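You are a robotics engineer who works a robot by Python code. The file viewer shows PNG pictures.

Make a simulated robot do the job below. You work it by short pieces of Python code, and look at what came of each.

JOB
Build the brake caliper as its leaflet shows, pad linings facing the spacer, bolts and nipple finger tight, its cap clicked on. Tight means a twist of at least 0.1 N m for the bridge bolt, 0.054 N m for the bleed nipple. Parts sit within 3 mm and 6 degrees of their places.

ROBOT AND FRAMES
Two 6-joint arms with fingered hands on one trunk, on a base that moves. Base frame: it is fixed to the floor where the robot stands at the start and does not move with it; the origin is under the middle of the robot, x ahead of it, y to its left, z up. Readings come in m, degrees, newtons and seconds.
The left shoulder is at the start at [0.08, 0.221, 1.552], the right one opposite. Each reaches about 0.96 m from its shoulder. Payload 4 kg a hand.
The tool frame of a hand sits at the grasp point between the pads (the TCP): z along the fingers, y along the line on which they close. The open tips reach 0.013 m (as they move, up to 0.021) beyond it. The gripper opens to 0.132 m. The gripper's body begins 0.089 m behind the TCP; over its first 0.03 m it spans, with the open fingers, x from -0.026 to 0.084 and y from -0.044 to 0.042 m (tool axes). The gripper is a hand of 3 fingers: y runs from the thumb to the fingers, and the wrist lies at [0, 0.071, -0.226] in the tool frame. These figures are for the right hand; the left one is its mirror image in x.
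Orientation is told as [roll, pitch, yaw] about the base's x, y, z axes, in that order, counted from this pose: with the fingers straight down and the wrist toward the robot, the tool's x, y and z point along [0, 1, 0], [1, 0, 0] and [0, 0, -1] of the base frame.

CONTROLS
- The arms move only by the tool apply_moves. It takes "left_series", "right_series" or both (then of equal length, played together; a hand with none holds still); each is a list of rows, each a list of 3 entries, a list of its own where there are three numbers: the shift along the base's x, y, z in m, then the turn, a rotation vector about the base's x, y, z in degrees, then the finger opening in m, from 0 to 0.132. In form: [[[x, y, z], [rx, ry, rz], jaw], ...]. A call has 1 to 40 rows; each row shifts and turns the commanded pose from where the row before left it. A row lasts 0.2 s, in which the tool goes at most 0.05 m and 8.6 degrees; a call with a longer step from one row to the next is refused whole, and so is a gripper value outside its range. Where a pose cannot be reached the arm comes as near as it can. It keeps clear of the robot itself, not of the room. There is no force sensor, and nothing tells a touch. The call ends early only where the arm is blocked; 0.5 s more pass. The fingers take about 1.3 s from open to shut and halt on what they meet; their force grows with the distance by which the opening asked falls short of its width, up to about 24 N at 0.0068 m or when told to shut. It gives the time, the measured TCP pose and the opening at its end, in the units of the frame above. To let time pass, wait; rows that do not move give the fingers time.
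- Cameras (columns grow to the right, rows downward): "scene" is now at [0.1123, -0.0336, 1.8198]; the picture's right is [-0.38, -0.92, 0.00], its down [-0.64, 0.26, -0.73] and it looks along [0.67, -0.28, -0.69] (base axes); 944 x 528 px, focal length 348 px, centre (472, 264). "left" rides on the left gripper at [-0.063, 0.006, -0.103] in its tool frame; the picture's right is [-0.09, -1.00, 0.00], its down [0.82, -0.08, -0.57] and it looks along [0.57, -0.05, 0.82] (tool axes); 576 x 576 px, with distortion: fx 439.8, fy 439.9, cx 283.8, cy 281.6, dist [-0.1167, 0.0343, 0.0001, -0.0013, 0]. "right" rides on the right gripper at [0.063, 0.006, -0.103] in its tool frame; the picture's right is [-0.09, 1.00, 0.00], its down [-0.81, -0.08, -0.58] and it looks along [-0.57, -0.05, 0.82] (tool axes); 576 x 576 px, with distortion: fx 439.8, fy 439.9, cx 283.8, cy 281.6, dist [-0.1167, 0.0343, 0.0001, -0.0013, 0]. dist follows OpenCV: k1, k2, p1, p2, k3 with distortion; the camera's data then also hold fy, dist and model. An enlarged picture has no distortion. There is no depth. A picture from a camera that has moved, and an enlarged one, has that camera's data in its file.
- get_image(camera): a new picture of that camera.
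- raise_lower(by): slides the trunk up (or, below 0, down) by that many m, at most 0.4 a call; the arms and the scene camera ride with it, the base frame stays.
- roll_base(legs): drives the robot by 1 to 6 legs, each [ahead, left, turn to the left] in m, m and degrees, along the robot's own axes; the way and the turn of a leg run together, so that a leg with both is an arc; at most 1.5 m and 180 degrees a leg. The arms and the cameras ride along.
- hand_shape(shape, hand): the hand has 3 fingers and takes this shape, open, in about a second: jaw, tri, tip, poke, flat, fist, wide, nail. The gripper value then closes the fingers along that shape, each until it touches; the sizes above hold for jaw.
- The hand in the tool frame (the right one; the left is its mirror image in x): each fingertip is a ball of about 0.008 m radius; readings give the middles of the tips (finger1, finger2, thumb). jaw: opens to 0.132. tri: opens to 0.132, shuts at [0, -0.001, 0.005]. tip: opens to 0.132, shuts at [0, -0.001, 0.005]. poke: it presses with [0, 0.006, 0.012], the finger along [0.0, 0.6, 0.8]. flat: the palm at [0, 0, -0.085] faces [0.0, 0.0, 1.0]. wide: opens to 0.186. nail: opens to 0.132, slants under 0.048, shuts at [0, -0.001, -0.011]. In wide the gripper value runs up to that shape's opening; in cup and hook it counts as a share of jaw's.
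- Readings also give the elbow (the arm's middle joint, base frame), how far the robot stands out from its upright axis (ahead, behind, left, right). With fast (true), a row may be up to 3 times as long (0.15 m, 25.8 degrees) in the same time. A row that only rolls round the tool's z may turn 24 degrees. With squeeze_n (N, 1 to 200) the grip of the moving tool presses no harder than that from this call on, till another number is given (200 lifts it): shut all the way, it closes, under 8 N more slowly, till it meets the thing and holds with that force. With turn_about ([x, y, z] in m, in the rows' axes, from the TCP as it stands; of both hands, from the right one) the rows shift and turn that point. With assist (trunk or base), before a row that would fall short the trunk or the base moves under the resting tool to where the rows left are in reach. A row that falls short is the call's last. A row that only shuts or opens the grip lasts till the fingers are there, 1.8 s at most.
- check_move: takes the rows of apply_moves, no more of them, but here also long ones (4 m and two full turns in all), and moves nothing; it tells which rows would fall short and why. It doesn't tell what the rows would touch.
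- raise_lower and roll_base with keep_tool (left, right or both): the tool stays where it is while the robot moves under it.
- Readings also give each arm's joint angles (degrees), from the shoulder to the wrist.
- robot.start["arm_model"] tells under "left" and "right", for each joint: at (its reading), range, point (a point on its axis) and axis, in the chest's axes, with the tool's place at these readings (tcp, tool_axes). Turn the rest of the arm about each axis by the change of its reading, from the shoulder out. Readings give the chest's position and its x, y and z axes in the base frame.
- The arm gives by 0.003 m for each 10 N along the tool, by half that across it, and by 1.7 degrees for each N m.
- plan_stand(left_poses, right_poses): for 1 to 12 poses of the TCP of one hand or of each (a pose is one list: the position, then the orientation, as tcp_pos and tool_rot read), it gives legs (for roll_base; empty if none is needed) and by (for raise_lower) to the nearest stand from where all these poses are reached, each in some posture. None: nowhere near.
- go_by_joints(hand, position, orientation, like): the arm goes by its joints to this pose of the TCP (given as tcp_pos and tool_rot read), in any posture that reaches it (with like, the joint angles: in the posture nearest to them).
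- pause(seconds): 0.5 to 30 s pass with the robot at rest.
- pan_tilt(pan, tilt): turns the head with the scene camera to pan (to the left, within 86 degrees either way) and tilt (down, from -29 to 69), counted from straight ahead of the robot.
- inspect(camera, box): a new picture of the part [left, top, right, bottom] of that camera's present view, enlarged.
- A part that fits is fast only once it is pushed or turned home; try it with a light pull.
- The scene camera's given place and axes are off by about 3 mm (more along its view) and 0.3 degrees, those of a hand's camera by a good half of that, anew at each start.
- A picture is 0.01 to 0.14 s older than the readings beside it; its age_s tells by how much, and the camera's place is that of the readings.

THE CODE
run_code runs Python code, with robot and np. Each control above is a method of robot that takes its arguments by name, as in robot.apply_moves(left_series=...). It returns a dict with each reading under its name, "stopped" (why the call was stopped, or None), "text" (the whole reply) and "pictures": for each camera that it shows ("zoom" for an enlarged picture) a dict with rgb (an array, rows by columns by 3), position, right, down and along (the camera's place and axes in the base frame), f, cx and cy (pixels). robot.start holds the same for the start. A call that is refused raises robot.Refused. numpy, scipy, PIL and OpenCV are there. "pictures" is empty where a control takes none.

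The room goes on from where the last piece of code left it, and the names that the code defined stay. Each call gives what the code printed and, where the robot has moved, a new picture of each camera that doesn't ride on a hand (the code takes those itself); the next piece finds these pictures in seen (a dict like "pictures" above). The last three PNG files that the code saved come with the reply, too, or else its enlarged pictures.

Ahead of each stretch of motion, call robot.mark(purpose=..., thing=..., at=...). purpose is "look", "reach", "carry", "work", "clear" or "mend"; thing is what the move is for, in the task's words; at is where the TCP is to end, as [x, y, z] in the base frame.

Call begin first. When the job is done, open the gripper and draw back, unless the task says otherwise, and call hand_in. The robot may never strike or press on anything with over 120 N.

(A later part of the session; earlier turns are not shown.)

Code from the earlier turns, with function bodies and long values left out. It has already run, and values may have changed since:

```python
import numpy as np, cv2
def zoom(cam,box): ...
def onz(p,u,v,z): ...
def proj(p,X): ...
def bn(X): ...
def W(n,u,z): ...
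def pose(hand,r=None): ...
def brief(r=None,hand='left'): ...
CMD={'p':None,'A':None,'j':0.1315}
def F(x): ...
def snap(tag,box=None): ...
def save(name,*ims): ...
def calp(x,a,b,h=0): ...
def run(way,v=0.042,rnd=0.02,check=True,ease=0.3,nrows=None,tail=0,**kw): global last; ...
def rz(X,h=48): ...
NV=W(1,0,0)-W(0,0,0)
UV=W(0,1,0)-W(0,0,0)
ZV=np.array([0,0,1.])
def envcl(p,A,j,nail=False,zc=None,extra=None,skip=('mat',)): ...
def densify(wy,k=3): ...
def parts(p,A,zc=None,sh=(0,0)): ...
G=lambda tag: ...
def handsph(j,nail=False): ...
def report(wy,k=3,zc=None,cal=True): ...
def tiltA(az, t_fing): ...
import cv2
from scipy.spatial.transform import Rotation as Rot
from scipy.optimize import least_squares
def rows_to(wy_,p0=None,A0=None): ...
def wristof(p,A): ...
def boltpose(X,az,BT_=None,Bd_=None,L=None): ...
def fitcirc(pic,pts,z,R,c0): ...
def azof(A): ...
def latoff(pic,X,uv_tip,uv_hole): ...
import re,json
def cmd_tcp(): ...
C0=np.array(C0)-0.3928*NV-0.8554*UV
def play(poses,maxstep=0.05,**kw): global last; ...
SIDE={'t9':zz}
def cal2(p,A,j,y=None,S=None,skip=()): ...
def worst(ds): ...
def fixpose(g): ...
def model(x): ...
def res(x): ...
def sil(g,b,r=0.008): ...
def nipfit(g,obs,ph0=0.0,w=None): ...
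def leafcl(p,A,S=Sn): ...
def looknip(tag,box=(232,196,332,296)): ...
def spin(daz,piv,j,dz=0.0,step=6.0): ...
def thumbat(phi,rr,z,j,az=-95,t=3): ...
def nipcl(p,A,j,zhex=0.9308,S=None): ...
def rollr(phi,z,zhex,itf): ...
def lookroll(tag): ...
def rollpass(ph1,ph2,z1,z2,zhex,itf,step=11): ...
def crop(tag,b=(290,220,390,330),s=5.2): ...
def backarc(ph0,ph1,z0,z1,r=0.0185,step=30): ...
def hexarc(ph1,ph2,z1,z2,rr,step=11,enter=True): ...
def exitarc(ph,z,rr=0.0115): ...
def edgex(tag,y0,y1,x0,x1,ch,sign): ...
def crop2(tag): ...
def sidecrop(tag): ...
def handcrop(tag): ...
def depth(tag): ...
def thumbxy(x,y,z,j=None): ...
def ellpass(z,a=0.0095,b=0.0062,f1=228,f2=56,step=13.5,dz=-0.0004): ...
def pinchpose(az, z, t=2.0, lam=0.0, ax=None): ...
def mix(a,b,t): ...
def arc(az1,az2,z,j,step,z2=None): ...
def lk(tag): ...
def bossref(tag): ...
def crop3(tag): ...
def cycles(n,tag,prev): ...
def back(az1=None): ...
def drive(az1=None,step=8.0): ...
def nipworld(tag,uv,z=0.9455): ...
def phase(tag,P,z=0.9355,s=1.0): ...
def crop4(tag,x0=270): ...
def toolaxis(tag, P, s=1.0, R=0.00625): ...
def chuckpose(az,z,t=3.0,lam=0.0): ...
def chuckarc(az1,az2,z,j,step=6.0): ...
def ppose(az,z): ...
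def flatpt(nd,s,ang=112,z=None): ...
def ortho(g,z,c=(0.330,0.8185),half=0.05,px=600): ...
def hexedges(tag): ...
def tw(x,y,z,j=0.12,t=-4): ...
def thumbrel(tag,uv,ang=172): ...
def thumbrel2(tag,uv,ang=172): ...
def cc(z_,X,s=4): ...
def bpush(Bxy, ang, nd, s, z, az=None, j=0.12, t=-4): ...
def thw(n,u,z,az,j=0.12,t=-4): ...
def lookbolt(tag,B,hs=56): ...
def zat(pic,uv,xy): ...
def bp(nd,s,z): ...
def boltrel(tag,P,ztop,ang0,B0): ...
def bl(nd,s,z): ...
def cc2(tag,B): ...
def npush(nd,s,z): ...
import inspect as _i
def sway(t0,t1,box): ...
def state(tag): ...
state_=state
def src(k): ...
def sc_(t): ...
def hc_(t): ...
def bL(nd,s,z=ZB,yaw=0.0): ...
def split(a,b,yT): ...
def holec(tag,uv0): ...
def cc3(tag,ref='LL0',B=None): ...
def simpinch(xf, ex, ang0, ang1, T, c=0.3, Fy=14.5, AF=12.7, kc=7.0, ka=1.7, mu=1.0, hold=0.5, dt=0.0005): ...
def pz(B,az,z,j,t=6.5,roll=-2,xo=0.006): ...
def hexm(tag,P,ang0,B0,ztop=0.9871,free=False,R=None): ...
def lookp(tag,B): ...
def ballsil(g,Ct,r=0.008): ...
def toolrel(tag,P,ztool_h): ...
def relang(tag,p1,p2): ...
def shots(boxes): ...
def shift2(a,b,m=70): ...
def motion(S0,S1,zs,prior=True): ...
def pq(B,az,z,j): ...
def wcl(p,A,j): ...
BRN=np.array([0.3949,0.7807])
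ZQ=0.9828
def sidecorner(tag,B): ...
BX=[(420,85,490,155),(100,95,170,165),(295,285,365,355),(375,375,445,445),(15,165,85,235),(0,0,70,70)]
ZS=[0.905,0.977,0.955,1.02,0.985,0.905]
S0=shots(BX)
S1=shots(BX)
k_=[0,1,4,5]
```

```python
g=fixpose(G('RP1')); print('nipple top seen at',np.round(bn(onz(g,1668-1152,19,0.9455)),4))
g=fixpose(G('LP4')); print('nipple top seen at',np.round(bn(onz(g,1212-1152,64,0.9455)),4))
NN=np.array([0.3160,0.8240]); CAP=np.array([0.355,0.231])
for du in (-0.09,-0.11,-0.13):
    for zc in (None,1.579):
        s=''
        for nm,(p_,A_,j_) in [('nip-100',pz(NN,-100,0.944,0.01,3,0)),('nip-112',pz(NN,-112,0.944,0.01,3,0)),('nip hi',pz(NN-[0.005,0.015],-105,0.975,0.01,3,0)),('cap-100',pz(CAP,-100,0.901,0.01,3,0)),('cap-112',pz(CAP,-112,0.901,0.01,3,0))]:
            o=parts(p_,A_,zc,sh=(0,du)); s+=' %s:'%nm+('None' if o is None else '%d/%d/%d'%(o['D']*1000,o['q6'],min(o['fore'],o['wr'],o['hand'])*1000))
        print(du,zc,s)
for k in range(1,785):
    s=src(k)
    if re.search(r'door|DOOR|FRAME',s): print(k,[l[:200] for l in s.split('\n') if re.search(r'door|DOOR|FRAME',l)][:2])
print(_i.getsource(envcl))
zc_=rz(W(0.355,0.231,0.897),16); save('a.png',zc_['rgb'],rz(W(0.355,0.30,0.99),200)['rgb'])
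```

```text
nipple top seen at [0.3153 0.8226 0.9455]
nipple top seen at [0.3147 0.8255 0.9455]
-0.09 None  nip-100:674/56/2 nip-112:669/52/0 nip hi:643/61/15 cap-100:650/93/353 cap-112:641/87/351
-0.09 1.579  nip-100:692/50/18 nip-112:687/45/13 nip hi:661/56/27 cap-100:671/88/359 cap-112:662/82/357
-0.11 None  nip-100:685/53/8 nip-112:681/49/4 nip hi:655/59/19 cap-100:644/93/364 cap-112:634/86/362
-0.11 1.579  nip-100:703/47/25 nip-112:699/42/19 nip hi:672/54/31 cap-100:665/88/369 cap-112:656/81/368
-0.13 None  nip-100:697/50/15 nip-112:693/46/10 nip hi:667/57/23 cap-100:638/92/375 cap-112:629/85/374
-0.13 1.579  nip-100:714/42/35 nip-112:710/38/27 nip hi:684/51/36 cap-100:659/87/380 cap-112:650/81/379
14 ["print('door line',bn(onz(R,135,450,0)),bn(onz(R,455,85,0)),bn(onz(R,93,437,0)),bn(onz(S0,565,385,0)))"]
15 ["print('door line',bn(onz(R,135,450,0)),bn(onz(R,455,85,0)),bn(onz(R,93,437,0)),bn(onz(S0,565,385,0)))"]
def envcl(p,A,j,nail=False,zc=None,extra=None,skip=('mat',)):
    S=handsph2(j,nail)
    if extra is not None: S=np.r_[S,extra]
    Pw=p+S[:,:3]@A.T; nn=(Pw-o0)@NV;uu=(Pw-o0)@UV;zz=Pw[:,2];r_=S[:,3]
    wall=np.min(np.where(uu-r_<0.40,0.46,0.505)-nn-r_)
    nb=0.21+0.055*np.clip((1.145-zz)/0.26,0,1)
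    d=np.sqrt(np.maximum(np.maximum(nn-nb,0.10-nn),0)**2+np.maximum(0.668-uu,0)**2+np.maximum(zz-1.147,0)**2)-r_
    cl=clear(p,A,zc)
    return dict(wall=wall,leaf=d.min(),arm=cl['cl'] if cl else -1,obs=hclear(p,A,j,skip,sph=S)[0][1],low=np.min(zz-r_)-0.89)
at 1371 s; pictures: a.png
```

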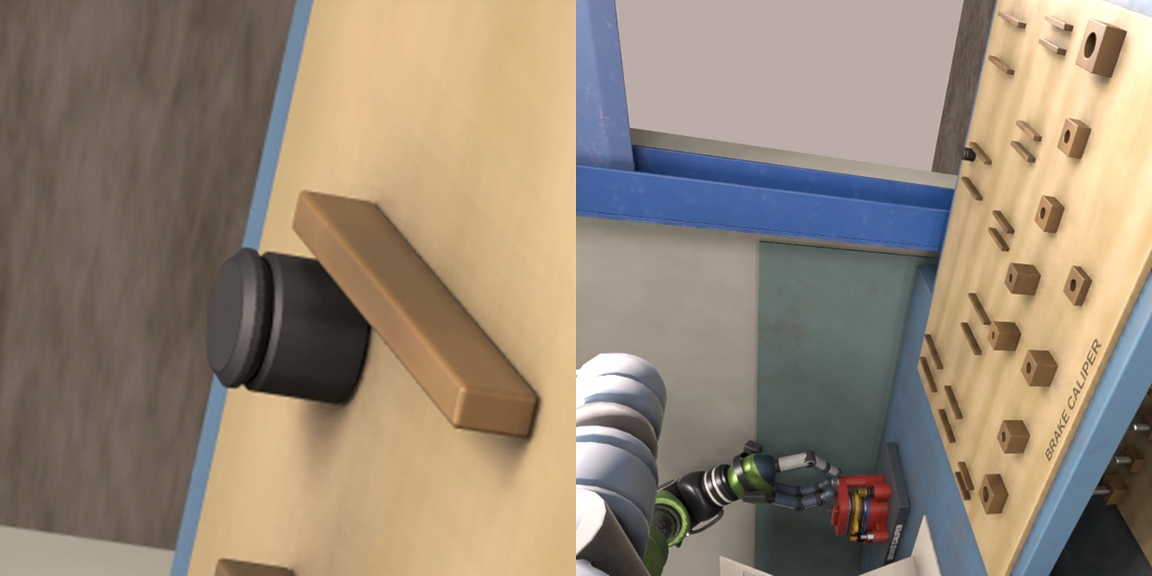

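```python
zm=0.8904
pts={'rail near bottom -u':(530,437),'rail near bottom corner2':(537,400),'rail far bottom -u':(377,204),'cap base +u/-n side':(352,402),'cap base front':(370,330)}
for k,(x,y) in pts.items(): print(k,np.round(bn(onz(zc_,x,y,zm)),4))
for h in (0.006,0.007,0.008):
    print(h,[np.round(bn(onz(zc_,x,y,zm+h))[:2],4).tolist() for x,y in [(455,427),(463,389),(302,191),(293,228)]])
for h in (0.012,0.013,0.014,0.015): print('cap top centre',h,np.round(bn(onz(zc_,232,318,zm+h)),4))
print(np.round(bn(zc_['position']),3))
sg=zoom('scene',[270,225,330,275]); save('a.png',sg['rgb'])
```

```text
rail near bottom -u [0.2983 0.2248 0.8904]
rail near bottom corner2 [0.2988 0.2215 0.8904]
rail far bottom -u [0.3537 0.2211 0.8904]
cap base +u/-n side [0.3478 0.2384 0.8904]
cap base front [0.3474 0.2312 0.8904]
0.006 [[0.3023, 0.2261], [0.3026, 0.2227], [0.3594, 0.2225], [0.3596, 0.2262]]
0.007 [[0.2996, 0.2253], [0.2999, 0.2219], [0.3565, 0.2218], [0.3567, 0.2254]]
0.008 [[0.297, 0.2245], [0.2973, 0.2212], [0.3536, 0.221], [0.3539, 0.2246]]
cap top centre 0.012 [0.3545 0.2342 0.9024]
cap top centre 0.013 [0.3516 0.2334 0.9034]
cap top centre 0.014 [0.3487 0.2325 0.9044]
cap top centre 0.015 [0.3457 0.2317 0.9054]
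[-0.269  0.06   1.114]
at 1371 s; pictures: a.png
```

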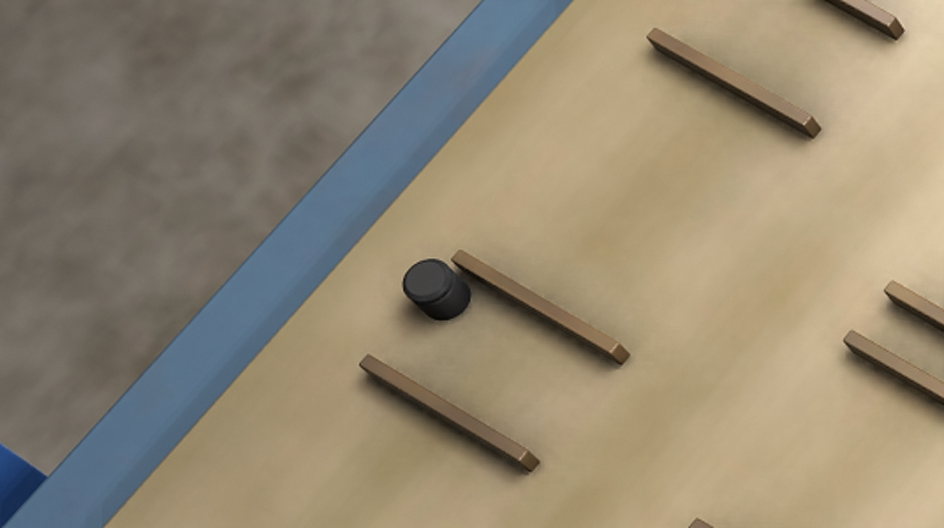

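```python
NN=np.array([0.317,0.8235]); y2=np.array([0.361,0.8208,0.9329,-0.061]); print(np.round(bn(calp(y2,-0.0441,0,0.0126)),4),np.round(bn(calp(y2,0.0388,0.0378,0.054)),4))
def ck_(B,az,z,j,t=3.0,lam=0.0,yo=0.0033):
    # chuck pose: the held thing's axis at B, ball centres at height z; lam leans the hand's top toward -n
    A=Rot.from_rotvec(-UV*np.radians(lam)).as_matrix()@tiltA(az,t)
    if lam and ((-A[:,2]+tiltA(az,t)[:,2])@NV>0)==(lam>0): A=Rot.from_rotvec(UV*np.radians(lam)).as_matrix()@tiltA(az,t)
    return W(B[0],B[1],z)-A@np.array([0,yo,0.004]),A,j
for az in (-115,-120,-125,-130,-135):
    for t,lam in ((3,0),(3,4),(0,4)):
        print(az,t,lam,' | '.join('%s'%worst([cal2(*ck_(NN,az,z,j,t,lam),y=y2)]) for z,j in ((0.956,0.002),(0.952,0.002),(0.948,0.002),(0.952,0.009))),[(lambda o:o and (int(o['D']*1000),int(min(o['fore'],o['wr'],o['hand'])*1000)))(parts(*ck_(NN,az,0.95,0.002,t,lam)[:2],1.579,sh=(0,du))) for du in (-0.11,-0.13)])
```

```text
[0.317  0.8235 0.9455] [0.402  0.8562 0.9869]
-115 3 0 tab -2.5 bridge 4.9 | tab -2.9 bridge 4.0 | tab -2.9 bridge 3.9 | tab 0.3 bridge 4.1 [(699, 25), (711, 34)]
-115 3 4 tab -2.2 bridge 6.4 | tab -2.8 bridge 5.9 | tab -2.8 bridge 5.6 | tab 0.4 bridge 6.0 [(691, 15), (703, 21)]
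-115 0 4 tab -2.3 bridge 6.9 | tab -2.8 bridge 6.5 | tab -2.8 bridge 5.9 | tab 0.4 bridge 6.3 [(684, 8), (696, 13)]
-120 3 0 tab -1.5 bridge 1.8 | tab -1.7 bridge 0.5 | tab -1.7 bridge 0.4 | bridge 0.5 tab 1.5 [(698, 23), (710, 31)]
-120 3 4 tab -1.2 bridge 3.6 | tab -1.6 bridge 2.6 | tab -1.6 bridge 2.2 | tab 1.6 bridge 2.5 [(690, 13), (702, 19)]
-120 0 4 tab -1.3 bridge 4.3 | tab -1.6 bridge 3.5 | tab -1.6 bridge 2.6 | tab 1.7 bridge 3.3 [(683, 6), (695, 11)]
-125 3 0 bridge -1.0 tab -0.3 | bridge -2.8 tab -0.6 | bridge -3.2 tab -0.6 | bridge -3.1 tab 0.8 [(697, 22), (709, 29)]
-125 3 4 tab -0.1 bridge 0.8 | bridge -0.6 tab -0.5 | bridge -1.2 tab -0.5 | bridge -0.9 tab 0.8 [(690, 12), (702, 17)]
-125 0 4 tab -0.2 bridge 1.7 | tab -0.5 bridge 0.6 | bridge -0.6 tab -0.5 | bridge 0.3 tab 0.8 [(682, 5), (694, 9)]
-130 3 0 bridge -3.4 tab -1.0 | bridge -6.0 tab -1.3 | bridge -6.3 stack -1.8 | bridge -6.5 stack -0.6 [(697, 20), (709, 27)]
-130 3 4 bridge -1.8 tab -0.8 | bridge -3.6 tab -1.2 | bridge -4.5 tab -1.2 | bridge -4.0 tab -0.6 [(689, 10), (702, 15)]
-130 0 4 bridge -0.6 tab -0.5 | bridge -1.9 tab -1.2 | bridge -3.7 tab -1.2 | bridge -2.5 tab -0.5 [(682, 3), (694, 7)]
-135 3 0 bridge -5.9 tab -2.1 | bridge -8.4 tab -2.5 | bridge -9.5 stack -3.8 | bridge -8.3 stack -2.6 [(697, 19), (709, 26)]
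-135 3 4 bridge -4.1 tab -1.8 | bridge -5.8 tab -2.4 | bridge -7.6 tab -2.4 | bridge -6.0 tab -2.0 [(690, 9), (702, 14)]
-135 0 4 bridge -2.6 tab -1.5 | bridge -3.7 tab -2.3 | bridge -6.4 tab -2.3 | bridge -5.1 tab -2.0 [(682, 2), (694, 5)]
at 1371 s; pictures: none, as the robot has not moved
```

```python
robot.mark(purpose='clear',thing='bridge bolt',at=F(CMD['p']+0.032*ZV))
last=robot.raise_lower(by=0.032); brief()
r_=cmd_tcp(); print(np.round(bn(r_[0][0]),4),np.round(bn(CMD['p']+0.032*ZV),4)); CMD['p']=np.array(r_[0][0])
way=[(W(0.372,0.715,1.022),tiltA(45,4),0.017),(W(0.350,0.60,1.012),tiltA(-10,2),0.014),(W(0.346,0.47,0.990),tiltA(-65,2),0.011),(W(0.352,0.360,0.962),tiltA(-114,1.5),0.009)]
ds=densify([(CMD['p'],CMD['A'],0.019)]+way,4); report(ds,1,cal=False)
print([wcl(*d)[0] for d in ds]); print([(round(wristof(p,A)[0],3),round(wristof(p,A)[1],2)) for p,A,j in ds]); print([int(leafcl(p,A,handsph(j))[0]*1000) for p,A,j in ds])
print(robot.check_move(left_series=rows_to(ds[1:]))['text'][:200])
snap('after bolts'); save('a.png',np.clip(G('after bolts')['rgb']*1.3,0,255).astype(np.uint8),rz(W(0.36,0.82,0.955),36)['rgb'])
```

```text
t 1372.3 stopped None | tcp [0.401  0.7805 1.0212] rot [-2.0, -7.5, 48.5] open 0.0201 tips [[-0.012, 0.0176, 0.0056], [0.0121, 0.0185, 0.0053], [-0.0003, -0.0179, 0.0043]] q [94.3, 42.2, 0.0, 41.8, 27.6, -101.3, 55.3] chest z 1.5795 {}
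[0.4013 0.7801 1.0203] [0.4015 0.78   1.0202]
q6 [101, 101, 101, 101, 107, 113, 118, 122, 126, 128, 128, 128, 125, 121, 117, 112, 107, 101, 95, 88]
D [695, 695, 695, 695, 691, 687, 683, 677, 668, 658, 647, 636, 628, 621, 615, 610, 610, 610, 612, 615]
fore [88, 88, 88, 88, 84, 81, 78, 76, 77, 84, 97, 114, 136, 160, 183, 205, 222, 237, 251, 262]
[23, 23, 23, 23, 32, 43, 55, 60, 55, 53, 54, 58, 64, 72, 84, 98, 109, 121, 124, 115]
[(np.float64(0.394), np.float64(0.82)), (np.float64(0.394), np.float64(0.82)), (np.float64(0.394), np.float64(0.82)), (np.float64(0.394), np.float64(0.82)), (np.float64(0.398), np.float64(0.81)), (np.float64(0.403), np.float64(0.79)), (np.float64(0.407), np.float64(0.77)), (np.float64(0.411), np.float64(0.75)), (np.float64(0.416), np.float64(0.72)), (np.float64(0.418), np.float64(0.67)), (np.float64(0.417), np.float64(0.63)), (np.float64(0.412), np.float64(0.59)), (np.float64(0.407), np.float64(0.54)), (np.float64(0.398), np.float64(0.5)), (np.float64(0.386), np.float64(0.45)), (np.float64(0.373), np.float64(0.41)), (np.float64(0.361), np.float64(0.38)), (np.float64(0.349), np.float64(0.35)), (np.float64(0.337), np.float64(0.32)), (np.float64(0.326), np.float64(0.3))]
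[165, 165, 165, 165, 158, 145, 133, 123, 116, 113, 115, 123, 140, 162, 186, 208, 230, 255, 279, 294]
left hand would fall short: row 6, 7, 8, 9, 10, 11, 12, 13, 14, 15, 16, 17, 18, 19 (row 6: joint 5 at its end (1 is at the shoulder); short by 0.008 m and 5.0 degrees; another posture of the arm reach
at 1372 s; pictures: scene, a.png
```

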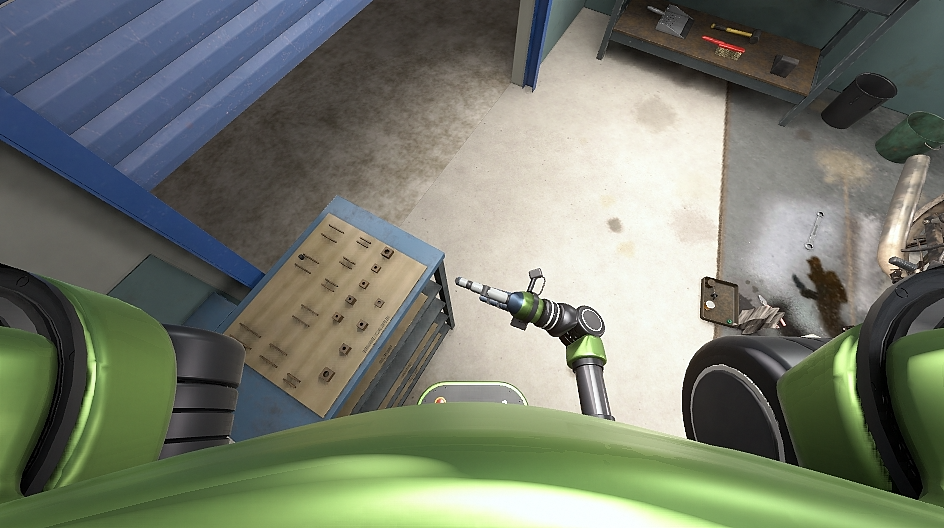

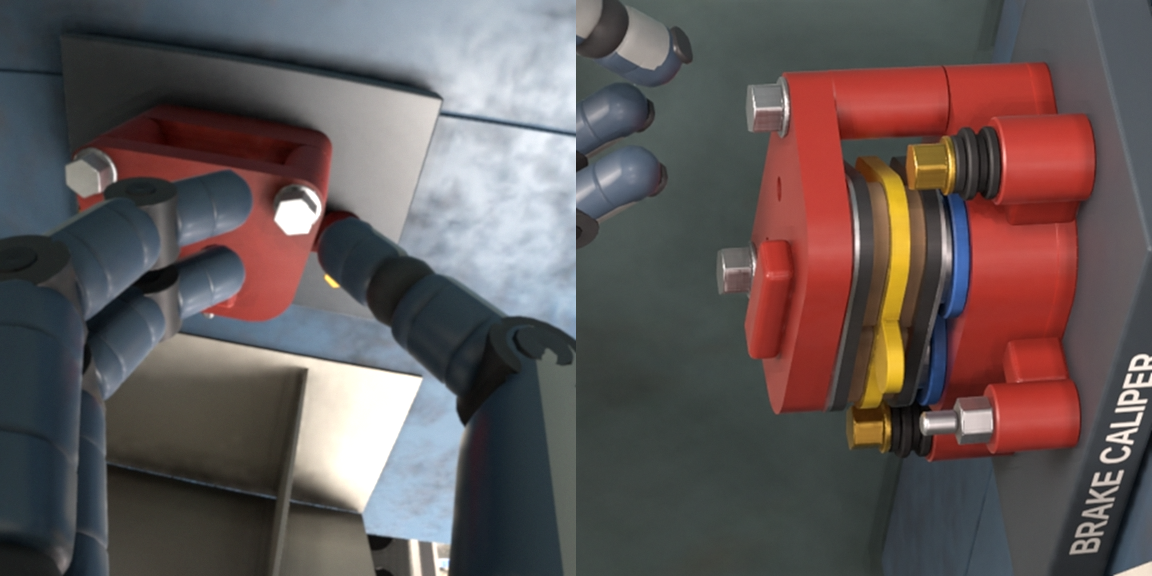

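```python
for (n_,u_,z_,az) in [(0.372,0.715,1.02,45),(0.35,0.62,1.0,-10),(0.346,0.50,0.98,-65)]:
    print(az,[(t,(lambda o:o and (int(o['q6']),int(o['D']*1000)))(parts(W(n_,u_,z_),tiltA(az,t))),round(float(wristof(W(n_,u_,z_),tiltA(az,t))[0]),3)) for t in (-15,-8,0,8,15,22)])
```

```text
45 [(-15, None, 0.462), (-8, None, 0.444), (0, (122, 694), 0.422), (8, (121, 663), 0.399), (15, (118, 638), 0.379), (22, (114, 615), 0.359)]
-10 [(-15, (124, 711), 0.475), (-8, (127, 684), 0.45), (0, (125, 654), 0.42), (8, (122, 625), 0.388), (15, (118, 602), 0.36), (22, (114, 581), 0.331)]
-65 [(-15, (114, 658), 0.4), (-8, (112, 638), 0.389), (0, (109, 618), 0.376), (8, (107, 602), 0.362), (15, (104, 590), 0.35), (22, (101, 582), 0.338)]
at 1372 s; pictures: none, as the robot has not moved
```

```python
way=[(W(0.405,0.715,1.012),tiltA(52,14),0.017),(W(0.405,0.60,0.985),tiltA(-2,21),0.014),(W(0.378,0.47,0.968),tiltA(-62,12),0.011),(W(0.352,0.360,0.958),tiltA(-114,1.5),0.009)]
ds=densify([(CMD['p'],CMD['A'],0.019)]+way,4)[3:]; report(ds,1,cal=False)
print([wcl(*d)[0] for d in ds]); print([(round(float(wristof(p,A)[0]),3),round(float(wristof(p,A)[1]),2)) for p,A,j in ds]); print(worst([cal2(*d,y=y2) for d in ds]))
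print([round(float(max((p+handsph(j)[:,:3]@A.T-C0)@NV+handsph(j)[:,3])),3) for p,A,j in ds])
print(robot.check_move(left_series=rows_to(ds[1:]))['text'][:200])
```

```text
q6 [101, 104, 107, 110, 112, 113, 113, 112, 110, 110, 109, 107, 104, 100, 97, 92, 88]
D [695, 689, 683, 677, 671, 659, 648, 639, 631, 629, 627, 627, 629, 625, 621, 619, 617]
fore [88, 82, 77, 75, 75, 74, 79, 87, 98, 117, 138, 160, 183, 205, 226, 245, 262]
[23, 25, 29, 35, 43, 61, 64, 67, 70, 73, 78, 79, 82, 94, 109, 118, 115]
[(0.394, 0.82), (0.401, 0.8), (0.406, 0.77), (0.411, 0.75), (0.414, 0.73), (0.409, 0.69), (0.403, 0.66), (0.397, 0.63), (0.39, 0.6), (0.392, 0.57), (0.392, 0.53), (0.391, 0.49), (0.389, 0.45), (0.376, 0.41), (0.362, 0.37), (0.344, 0.33), (0.326, 0.3)]
postR 20.4 bridge 30.3
[0.487, 0.485, 0.481, 0.475, 0.467, 0.449, 0.446, 0.444, 0.441, 0.438, 0.432, 0.431, 0.429, 0.416, 0.402, 0.393, 0.395]
every row is in reach
left fingertips at the last pose, as now bent (base frame): [[0.873, -0.338, 0.953], [0.882, -0.36, 0.953], [0.909, -0.333, 0.953]]
at 1372 s; pictures: scene
```

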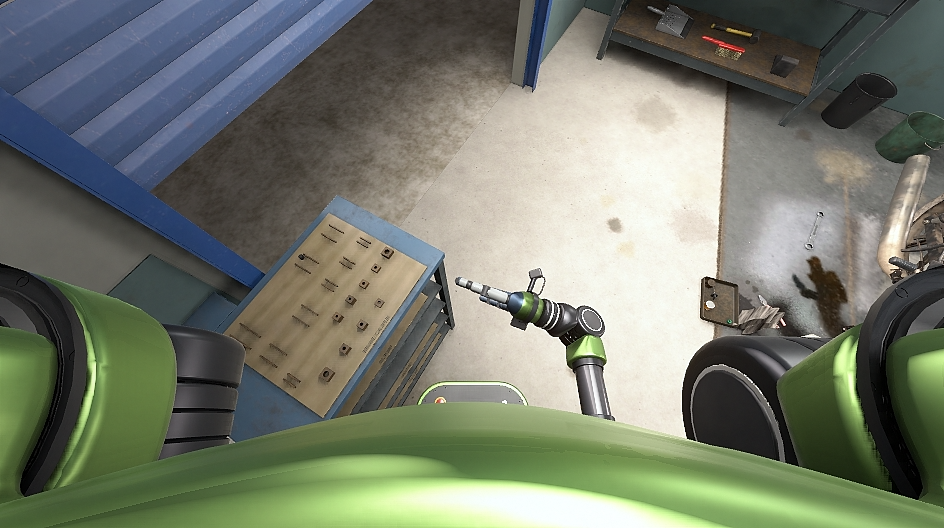

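```python
way[2]=(W(0.370,0.47,0.966),tiltA(-63,12),0.011)
CAP=np.array([0.3535,0.2335])
robot.mark(purpose='reach',thing='cap of the bleed nipple',at=F(W(CAP[0],CAP[1],0.903)))
if run(way,v=0.04,tail=1):
    last=robot.roll_base(legs=[[0.1082,-0.0627,0]]); brief(); print(last['robot x, y, heading'])
    r_=cmd_tcp(); CMD['p']=np.array(r_[0][0]); tb=np.array([bn(x) for x in r_[1]]); e=tb[1]-tb[0]; azc=np.degrees(np.arctan2(e[1],e[0]))-90
    print(np.round(bn(CMD['p']),4),azc,azof(pose('left')[1])); CMD['A']=tiltA(azof(pose('left')[1]),1.5)
    snap('cap0'); g=fixpose(G('cap0')); c=proj(g,W(CAP[0],CAP[1],0.897)).astype(int); print(c); c=np.clip(c,60,516)
    gz=snap('cap0 z',(int(c[0])-60,int(c[1])-60,int(c[0])+60,int(c[1])+60)); zc_=rz(W(CAP[0],CAP[1],0.90),16)
    save('a.png',gz['rgb'],zc_['rgb'],G('cap0')['rgb'])
```

```text
t 1379.3 stopped None | tcp [0.353  0.3603 0.9579] rot [-0.3, -1.5, -154.5] open 0.0096 tips [[-0.0122, 0.0126, 0.005], [0.0114, 0.0132, 0.0062], [0.0004, -0.0139, 0.0035]] q [38.8, 15.0, 0.0, 74.6, -38.5, -88.1, -92.0] chest z 1.5796 {}
   err mm (n,u,z) [ 1.   0.3 -0.1] rows 30
t 1381.4 stopped None | tcp [0.3506 0.2374 0.959 ] rot [-0.3, -1.5, -154.5] open 0.0096 tips [[-0.0122, 0.0126, 0.005], [0.0114, 0.0132, 0.0062], [0.0004, -0.0139, 0.0035]] q [38.9, 14.9, 0.0, 74.6, -38.5, -88.1, -92.0] chest z 1.5797 {}
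[0.325, 0.0731, -100.6]
[0.3517 0.2364 0.958 ] -114.0024485066626 -114.00000000000001
[278 182]
at 1381 s; pictures: scene, a.png
```

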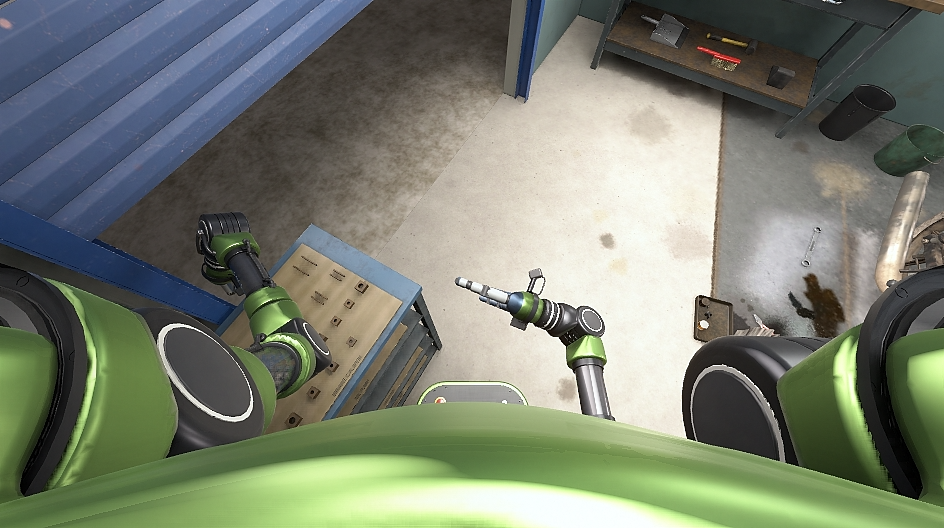

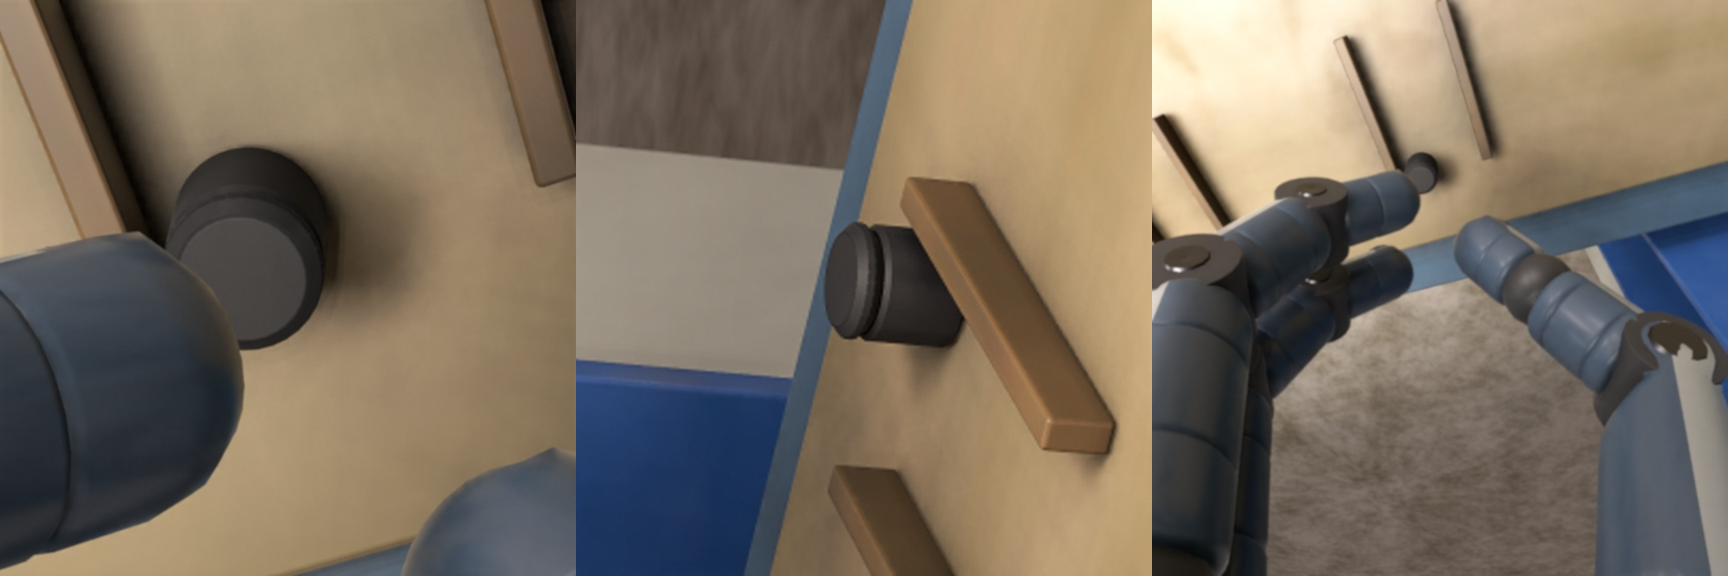

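```python
gz=fixpose(G('cap0 z'))
def circ3(g,P,z):
    v=np.array([bn(onz(g,x,y,z))[:2] for x,y in P]); r=least_squares(lambda c:(np.hypot(*(v-c[:2]).T)-c[2])*1000,[*v.mean(0),0.006],x_scale=1e-3); return np.round(r.x,4),round(float(np.abs(r.fun).max()),2)
def tocmd(g,X): return bn(g['cmd']+g['cmdA']@(g['A'].T@(X-g['tcp'])))
base=[(178,196),(190,174),(207,158),(250,147),(288,157),(310,177),(322,200)]; topf=[(181,258),(205,227),(243,217),(285,236),(305,280),(291,319),(250,337)]
print('base',circ3(gz,base,0.8904))
for h in (0.012,0.013,0.014): print(h,circ3(gz,topf,0.8904+h),circ3(gz,[(325,270),(312,315),(285,340),(245,349),(168,243),(190,207),(245,191),(300,215)],0.8904+h-0.001))
print('rail1 bottom +u',[np.round(bn(onz(gz,x,y,0.8904)),4) for x,y in [(72,0),(148,225)]])
print('rail1 top',[np.round(bn(onz(gz,x,y,0.8904+0.0078)),4) for x,y in [(37,0),(122,232),(0,45),(80,238)]])
print('rail2 end top',[np.round(bn(onz(gz,x,y,0.8904+0.0078)),4) for x,y in [(540,186),(576,177)]])
print('offset to cmd',np.round(tocmd(gz,W(0.35,0.23,0.9))-[0.35,0.23,0.9],4))
print('side: rail ends top',[np.round(bn(onz(zc_,x-576,y,0.8904+0.0078)),4) for x,y in [(908,178),(900,205),(833,466),(828,487)]],'rail bottom',np.round(bn(onz(zc_,973-576,182,0.8904)),4),'cap top',[np.round(bn(onz(zc_,841-576,280,0.8904+h)),4) for h in (0.013,0.014)])
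```

```text
base (array([0.3489, 0.2312, 0.0064]), 0.04)
0.012 (array([0.3492, 0.2311, 0.0051]), 0.1) (array([0.3491, 0.2313, 0.0066]), 0.16)
0.013 (array([0.3489, 0.2313, 0.005 ]), 0.1) (array([0.3487, 0.2314, 0.0065]), 0.16)
0.014 (array([0.3485, 0.2315, 0.005 ]), 0.1) (array([0.3484, 0.2316, 0.0065]), 0.15)
rail1 bottom +u [array([0.3274, 0.2239, 0.8904]), array([0.3465, 0.2229, 0.8904])]
rail1 top [array([0.325 , 0.2231, 0.8982]), array([0.344 , 0.2224, 0.8982]), array([0.3272, 0.219 , 0.8982]), array([0.3434, 0.219 , 0.8982])]
rail2 end top [array([0.3508, 0.2555, 0.8982]), array([0.351 , 0.2584, 0.8982])]
offset to cmd [ 0.0026 -0.0023  0.0017]
side: rail ends top [array([0.3546, 0.2195, 0.8982]), array([0.355 , 0.223 , 0.8982]), array([0.3555, 0.2563, 0.8982]), array([0.3554, 0.259 , 0.8982])] rail bottom [0.3546 0.2192 0.8904] cap top [array([0.3539, 0.2323, 0.9034]), array([0.3514, 0.2311, 0.9044])]
at 1381 s; pictures: none, as the robot has not moved
```

```python
CAPc=np.array([0.3515,0.2289]); AZC=-112.0; MZ=0.8918
def cp_(z,j,yo=0.0045,xo=-0.0003,B=None,az=None,t=1.0):
    B=CAPc if B is None else B; A=tiltA(AZC if az is None else az,t); return W(B[0],B[1],z)-A@np.array([xo,yo,0.0]),A,j
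way=[cp_(MZ+0.045,0.009),cp_(MZ+0.0275,0.009)]
run(way,v=0.016,tail=3)
def lookc(tag,X,hb=55,gain=1.3):
    snap(tag); g=fixpose(G(tag)); c=proj(g,g['tcp']+g['A']@np.array([0.0,0.003,0.010])).astype(int); g=snap(tag+' z',(int(c[0])-hb,int(c[1])-hb,int(c[0])+hb,int(c[1])+hb))
    z_=rz(X,20); SIDE[tag]=z_
    save('a.png',np.clip(g['rgb']*gain,0,255).astype(np.uint8),np.clip(z_['rgb']*gain,0,255).astype(np.uint8),G(tag)['rgb'])
lookc('cap1',W(0.3535,0.232,0.906))
```

```text
t 1383.0 stopped None | tcp [0.3533 0.2329 0.9198] rot [-0.4, -1.1, -152.4] open 0.0096 tips [[-0.0122, 0.0126, 0.005], [0.0114, 0.0132, 0.0062], [0.0004, -0.0139, 0.0035]] q [38.4, 17.1, 0.0, 64.9, -39.2, -83.8, -85.2] chest z 1.5784 {}
   err mm (n,u,z) [-0.1 -0.1  0.6] rows 7
at 1383 s; pictures: scene, a.png
```

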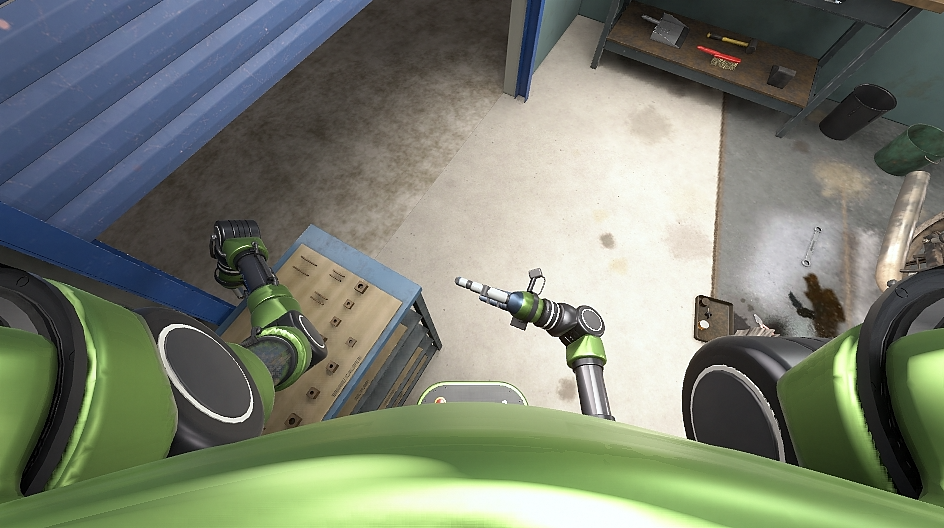

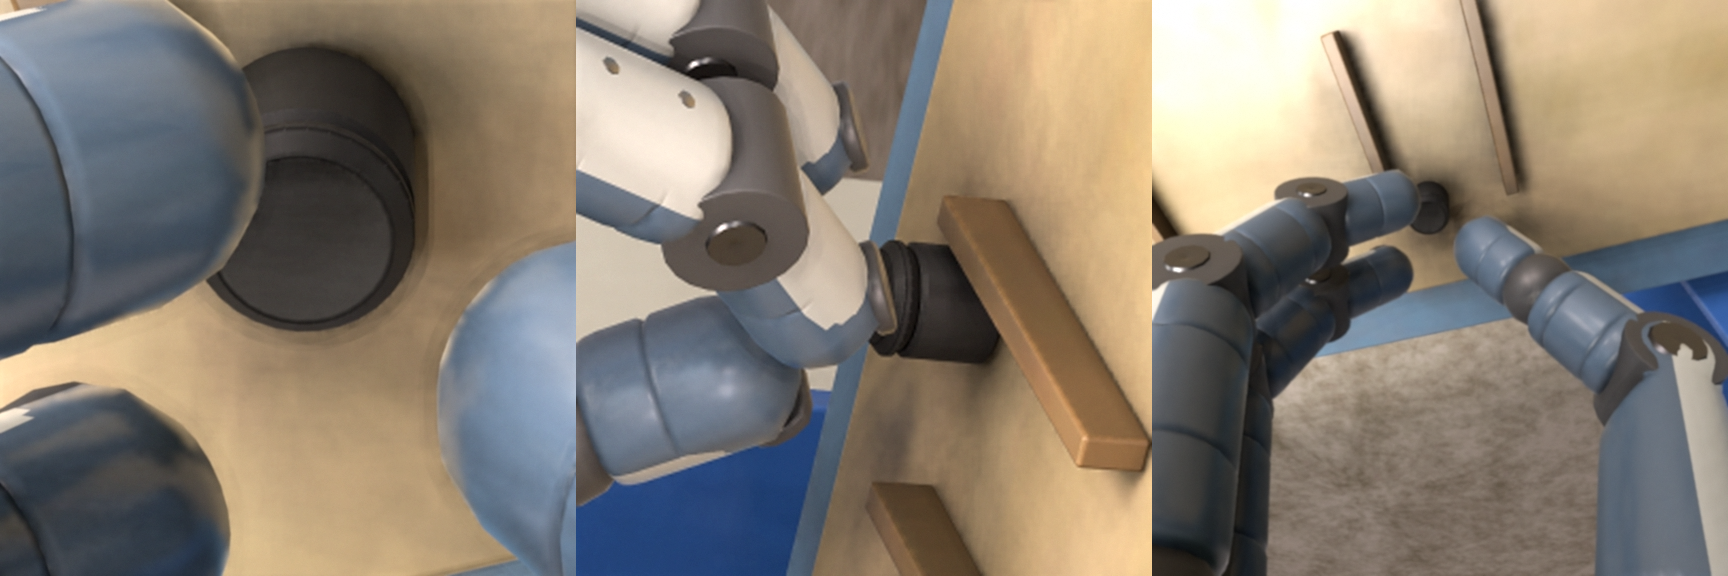

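```python
gz=fixpose(G('cap1 z'))
base=[(248,68),(280,51),(315,47),(355,56),(390,82),(410,120)]; topf=[(268,158),(300,156),(345,168),(380,200),(392,245),(375,292),(335,318),(290,322),(245,308),(221,277)]
for zm_ in (0.8894,0.8904,0.8914):
    b_=circ3(gz,base,zm_); t_=circ3(gz,topf,zm_+0.013); X=W(t_[0][0],t_[0][1],zm_+0.013)
    print(zm_,b_,t_,'tool',np.round(gz['A'].T@(X-gz['tcp'])*1000,1),'cmd',np.round(tocmd(gz,X),4))
# triangulate the cap top and the end of rail 2 between the two hand-camera views
g0=fixpose(G('cap0 z')); c0_=circ3(g0,[(181,258),(205,227),(243,217),(285,236),(305,280),(291,319),(250,337)],0.9034)[0]
print(c0_, 'rel. radius',[round(float(circ3(gz,topf,z)[0][2]),5) for z in (0.9024,0.9034,0.9044)])
def rad(g,P,z):
    v=np.array([bn(onz(g,x,y,z))[:2] for x,y in P]); r=least_squares(lambda c:(np.hypot(*(v-c[:2]).T)-c[2])*1000,[*v.mean(0),0.006],x_scale=1e-3); return r.x[2]*1000
g1=fixpose(G('cap1')); g00=fixpose(G('cap0'))
for z in (0.8972,0.8982,0.8992):
    print(z,[round(float(np.linalg.norm(onz(g,*a,z)-onz(g,*b,z))*1000),2) for g,a,b in [(g00,(189,39),(334,157)),(g1,(178,34),(359,191))]])
```

```text
0.8894 (array([0.3499, 0.2297, 0.0062]), 0.02) (array([0.3502, 0.2293, 0.0054]), 0.15) tool [ 0.2  2.5 16.8] cmd [0.3526 0.2303 0.9024]
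0.8904 (array([0.3495, 0.2299, 0.0062]), 0.02) (array([0.3497, 0.2295, 0.0053]), 0.15) tool [-0.4  2.5 15.8] cmd [0.3521 0.2305 0.9034]
0.8914 (array([0.3491, 0.23  , 0.0062]), 0.02) (array([0.3493, 0.2297, 0.0053]), 0.15) tool [-0.8  2.5 14.8] cmd [0.3517 0.2307 0.9044]
[0.3489 0.2313 0.005 ] rel. radius [0.0054, 0.0053, 0.0053]
0.8972 [65.19, 66.23]
0.8982 [64.79, 65.7]
0.8992 [64.39, 65.17]
at 1383 s; pictures: none, as the robot has not moved
```

```python
CAPc=np.array([0.3519,0.2306]); TZ=0.9040
def cq(dz,j,yo): return cp_(TZ+dz,j,yo,0.0002)
ps=[cq(0.012,0.009,0.0045),cq(0.0075,0.009,0.005),cq(0.0048,0.009,0.005),cq(0.0048,0.0052,0.005),cq(0.0035,0.0052,0.005),cq(0.0012,0.0052,0.0052),cq(0.0002,0.0052,0.0052),cq(0.0002,0.0052,0.0052)]
play(ps,squeeze_n=7); lookc('cap2',W(0.3535,0.232,0.902))
```

```text
t 1385.4 stopped None | tcp [0.3539 0.236  0.9044] rot [-0.4, -1.1, -152.4] open 0.0046 tips [[-0.0119, 0.011, 0.0052], [0.0118, 0.0108, 0.0056], [0.0005, -0.0123, 0.0053]] q [38.7, 17.8, 0.0, 61.3, -39.4, -81.4, -83.7] chest z 1.5784 {}
   err mm [0.2 0.5 0.3]
at 1385 s; pictures: scene, a.png
```

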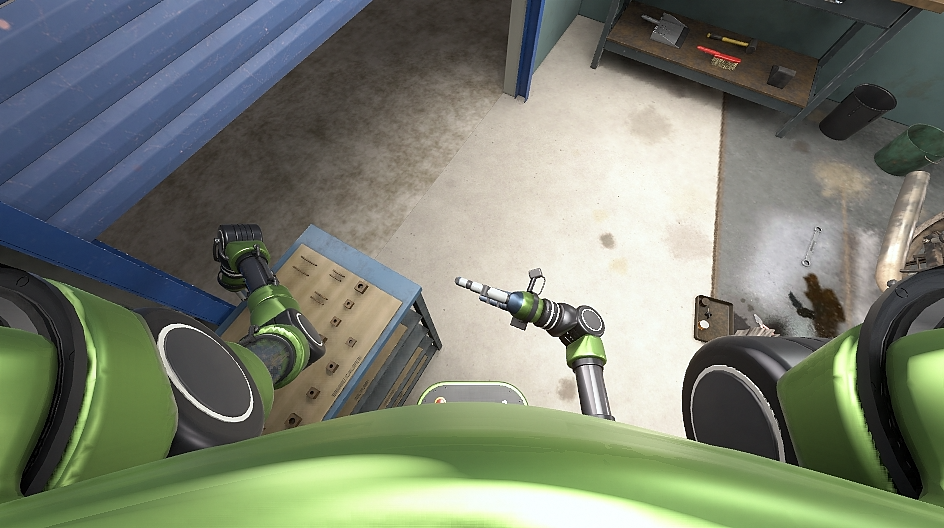

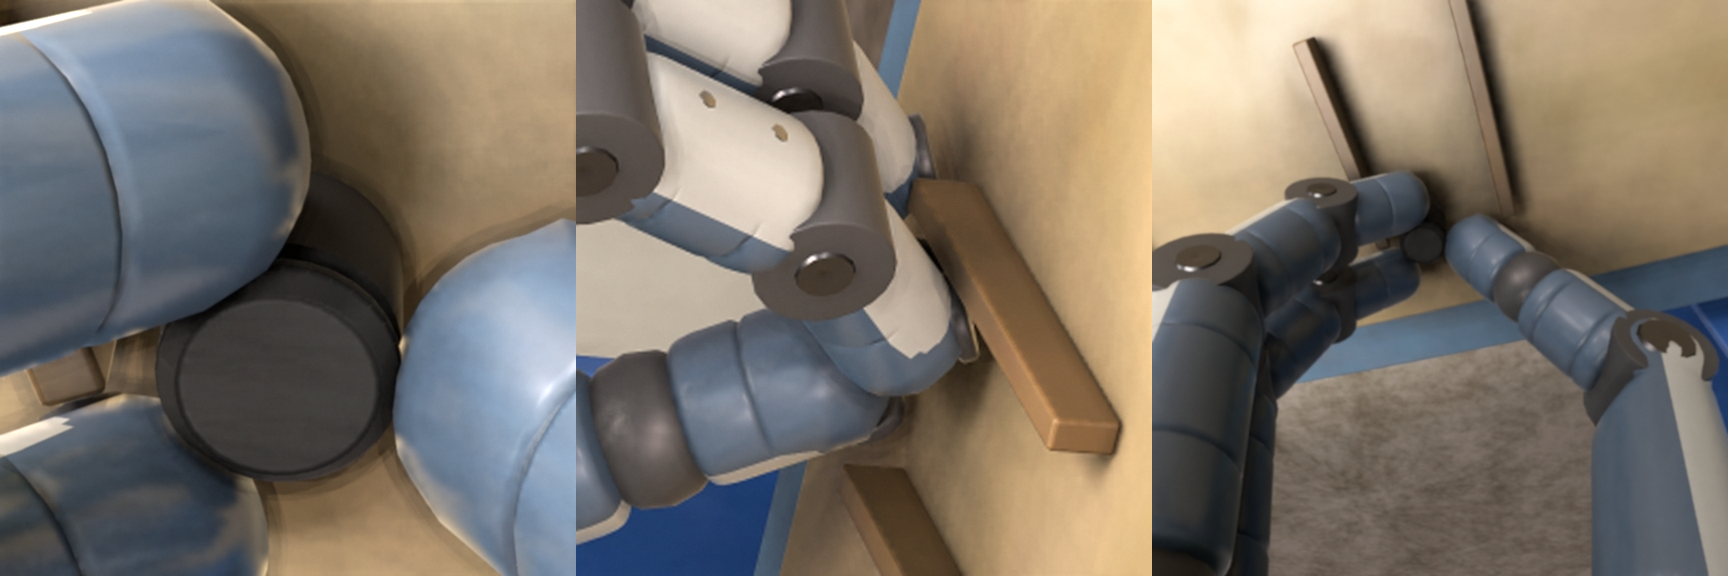

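```python
def captool(tag,P,R=0.00525):
    g=fixpose(G(tag+' z')); 
    def f(x):
        c=g['tcp']+g['A']@(x/1000); return (np.array([np.linalg.norm(onz(g,u_,v_,c[2])-c) for u_,v_ in P])-R)*1000
    r=least_squares(f,[0,3,0]); return np.round(r.x,1),round(float(np.abs(r.fun).max()),2)
T2=[(177,390),(192,343),(232,307),(280,299),(330,313),(365,348),(378,392),(360,440),(320,468),(275,475),(225,460),(190,428)]
print(captool('cap1',topf),captool('cap2',T2))
gz=fixpose(G('cap2 z')); print('base',[ (z,circ3(gz,[(312,172),(345,182),(375,205),(395,240),(402,275)],z)) for z in (0.8884,0.8904)],circ3(gz,T2,0.9034),gz['tcp'][2])
g2=fixpose(G('cap2'))
for z in (0.8962,0.8982,0.9002): print(z,round(float(np.linalg.norm(onz(g2,152,43,z)-onz(g2,354,216,z))*1000),2), round(float(np.linalg.norm(onz(g2,152,43,z)-onz(gz,75,397,z))*1000),2))
```

```text
(array([-1.2,  2.5, 14.1]), 0.15) (array([0.4, 3.3, 0.2]), 0.11)
base [(0.8884, (array([0.3501, 0.2318, 0.0064]), 0.07)), (0.8904, (array([0.3491, 0.2322, 0.0063]), 0.07))] (array([0.3493, 0.232 , 0.0053]), 0.11) 0.9038662208825574
0.8962 66.6 56.79
0.8982 65.39 55.76
0.9002 64.19 54.73
at 1385 s; pictures: none, as the robot has not moved
```

```python
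play([cq(0.0002,0.002,0.0052)]*3,squeeze_n=7)
robot.mark(purpose='carry',thing='cap of the bleed nipple',at=F(ck_(NN,-122,0.953,0.002)[0]))
play([cq(z,0.002,0.0052) for z in (0.0015,0.005,0.011,0.017,0.020)]); lookc('cap3',W(0.3535,0.233,0.917))
```

```text
t 1386.5 stopped None | tcp [0.3538 0.2355 0.9048] rot [-0.4, -1.1, -152.4] open 0.0041 tips [[-0.0121, 0.0082, 0.0038], [0.0123, 0.0083, 0.0044], [-0.0003, -0.008, 0.0037]] q [38.7, 17.7, 0.0, 61.3, -39.4, -81.3, -83.6] chest z 1.5784 {}
   err mm [ 0.1 -0.   0.7]
t 1387.9 stopped None | tcp [0.3532 0.2359 0.9234] rot [-0.3, -1.1, -152.4] open 0.0035 tips [[-0.0122, 0.0061, 0.0047], [0.0123, 0.0083, 0.0044], [0.0003, -0.0068, 0.0024]] q [38.7, 16.7, 0.0, 66.3, -39.1, -84.3, -86.1] chest z 1.5784 {}
   err mm [-0.5  0.4 -0.5]
at 1388 s; pictures: scene, a.png
```

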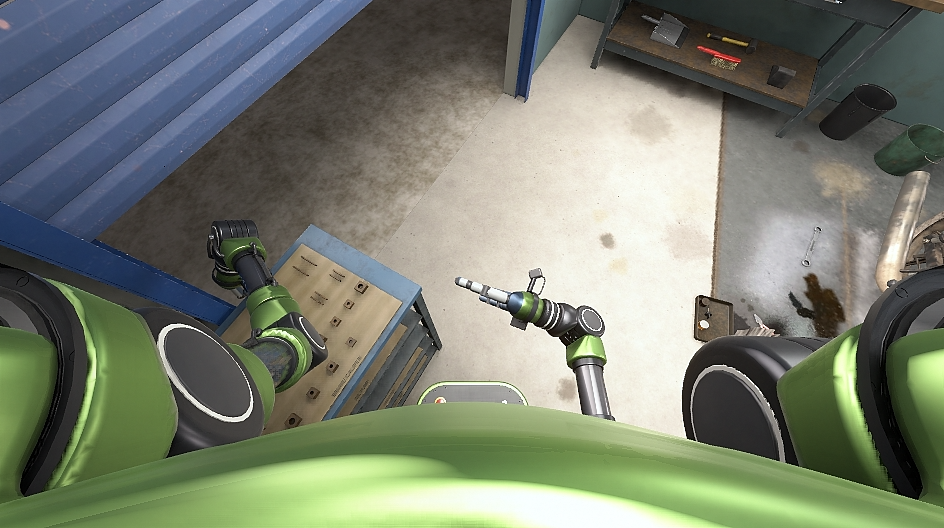

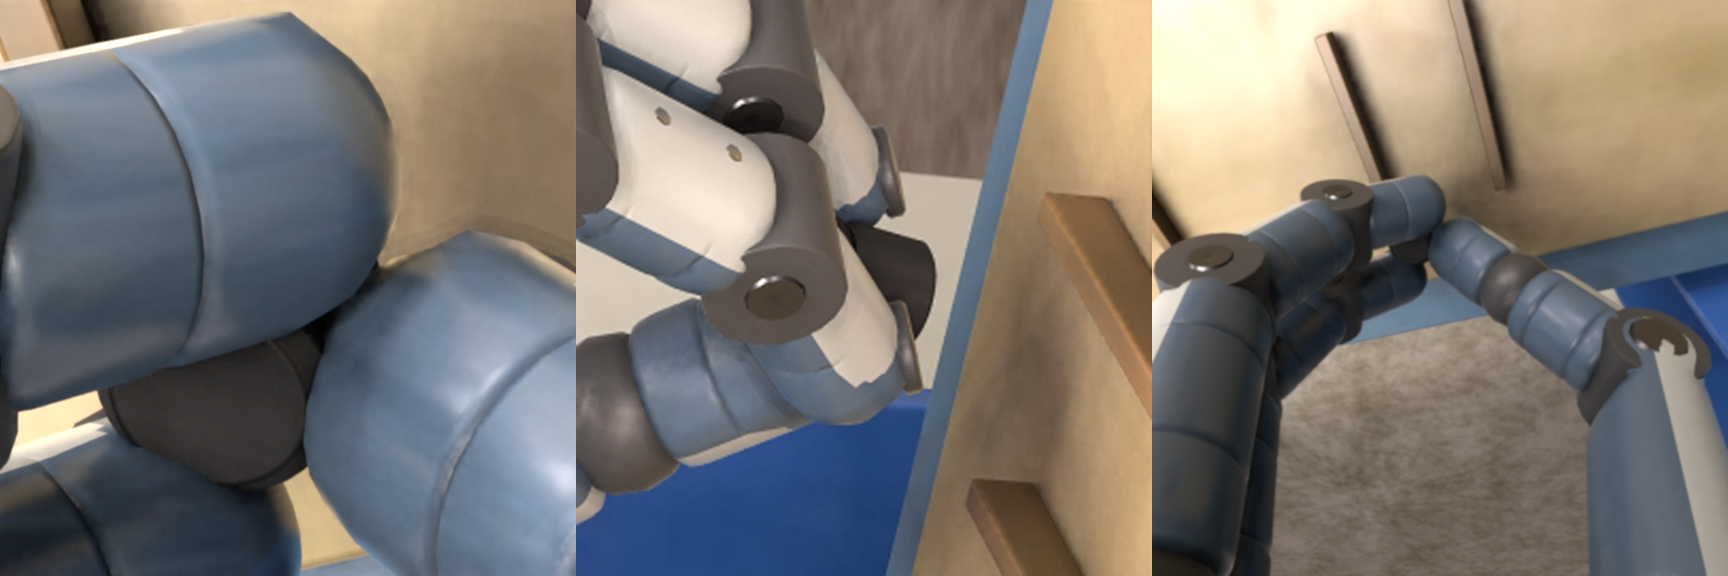

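```python
g=fixpose(G('cap3')); c=proj(g,g['tcp']+g['A']@np.array([0.0,0.003,0.010])).astype(int); hb=55
gz=snap('cap3b z',(int(c[0])-hb,int(c[1])-hb,int(c[0])+hb,int(c[1])+hb)); z_=rz(W(0.3535,0.233,0.917),16); SIDE['cap3b']=z_
def gam(im,g_=0.55): return (255*(im/255.)**g_).astype(np.uint8)
save('a.png',gam(G('cap3 z')['rgb']),gam(gz['rgb']),gam(z_['rgb']))
```

```text
at 1388 s; pictures: a.png
```

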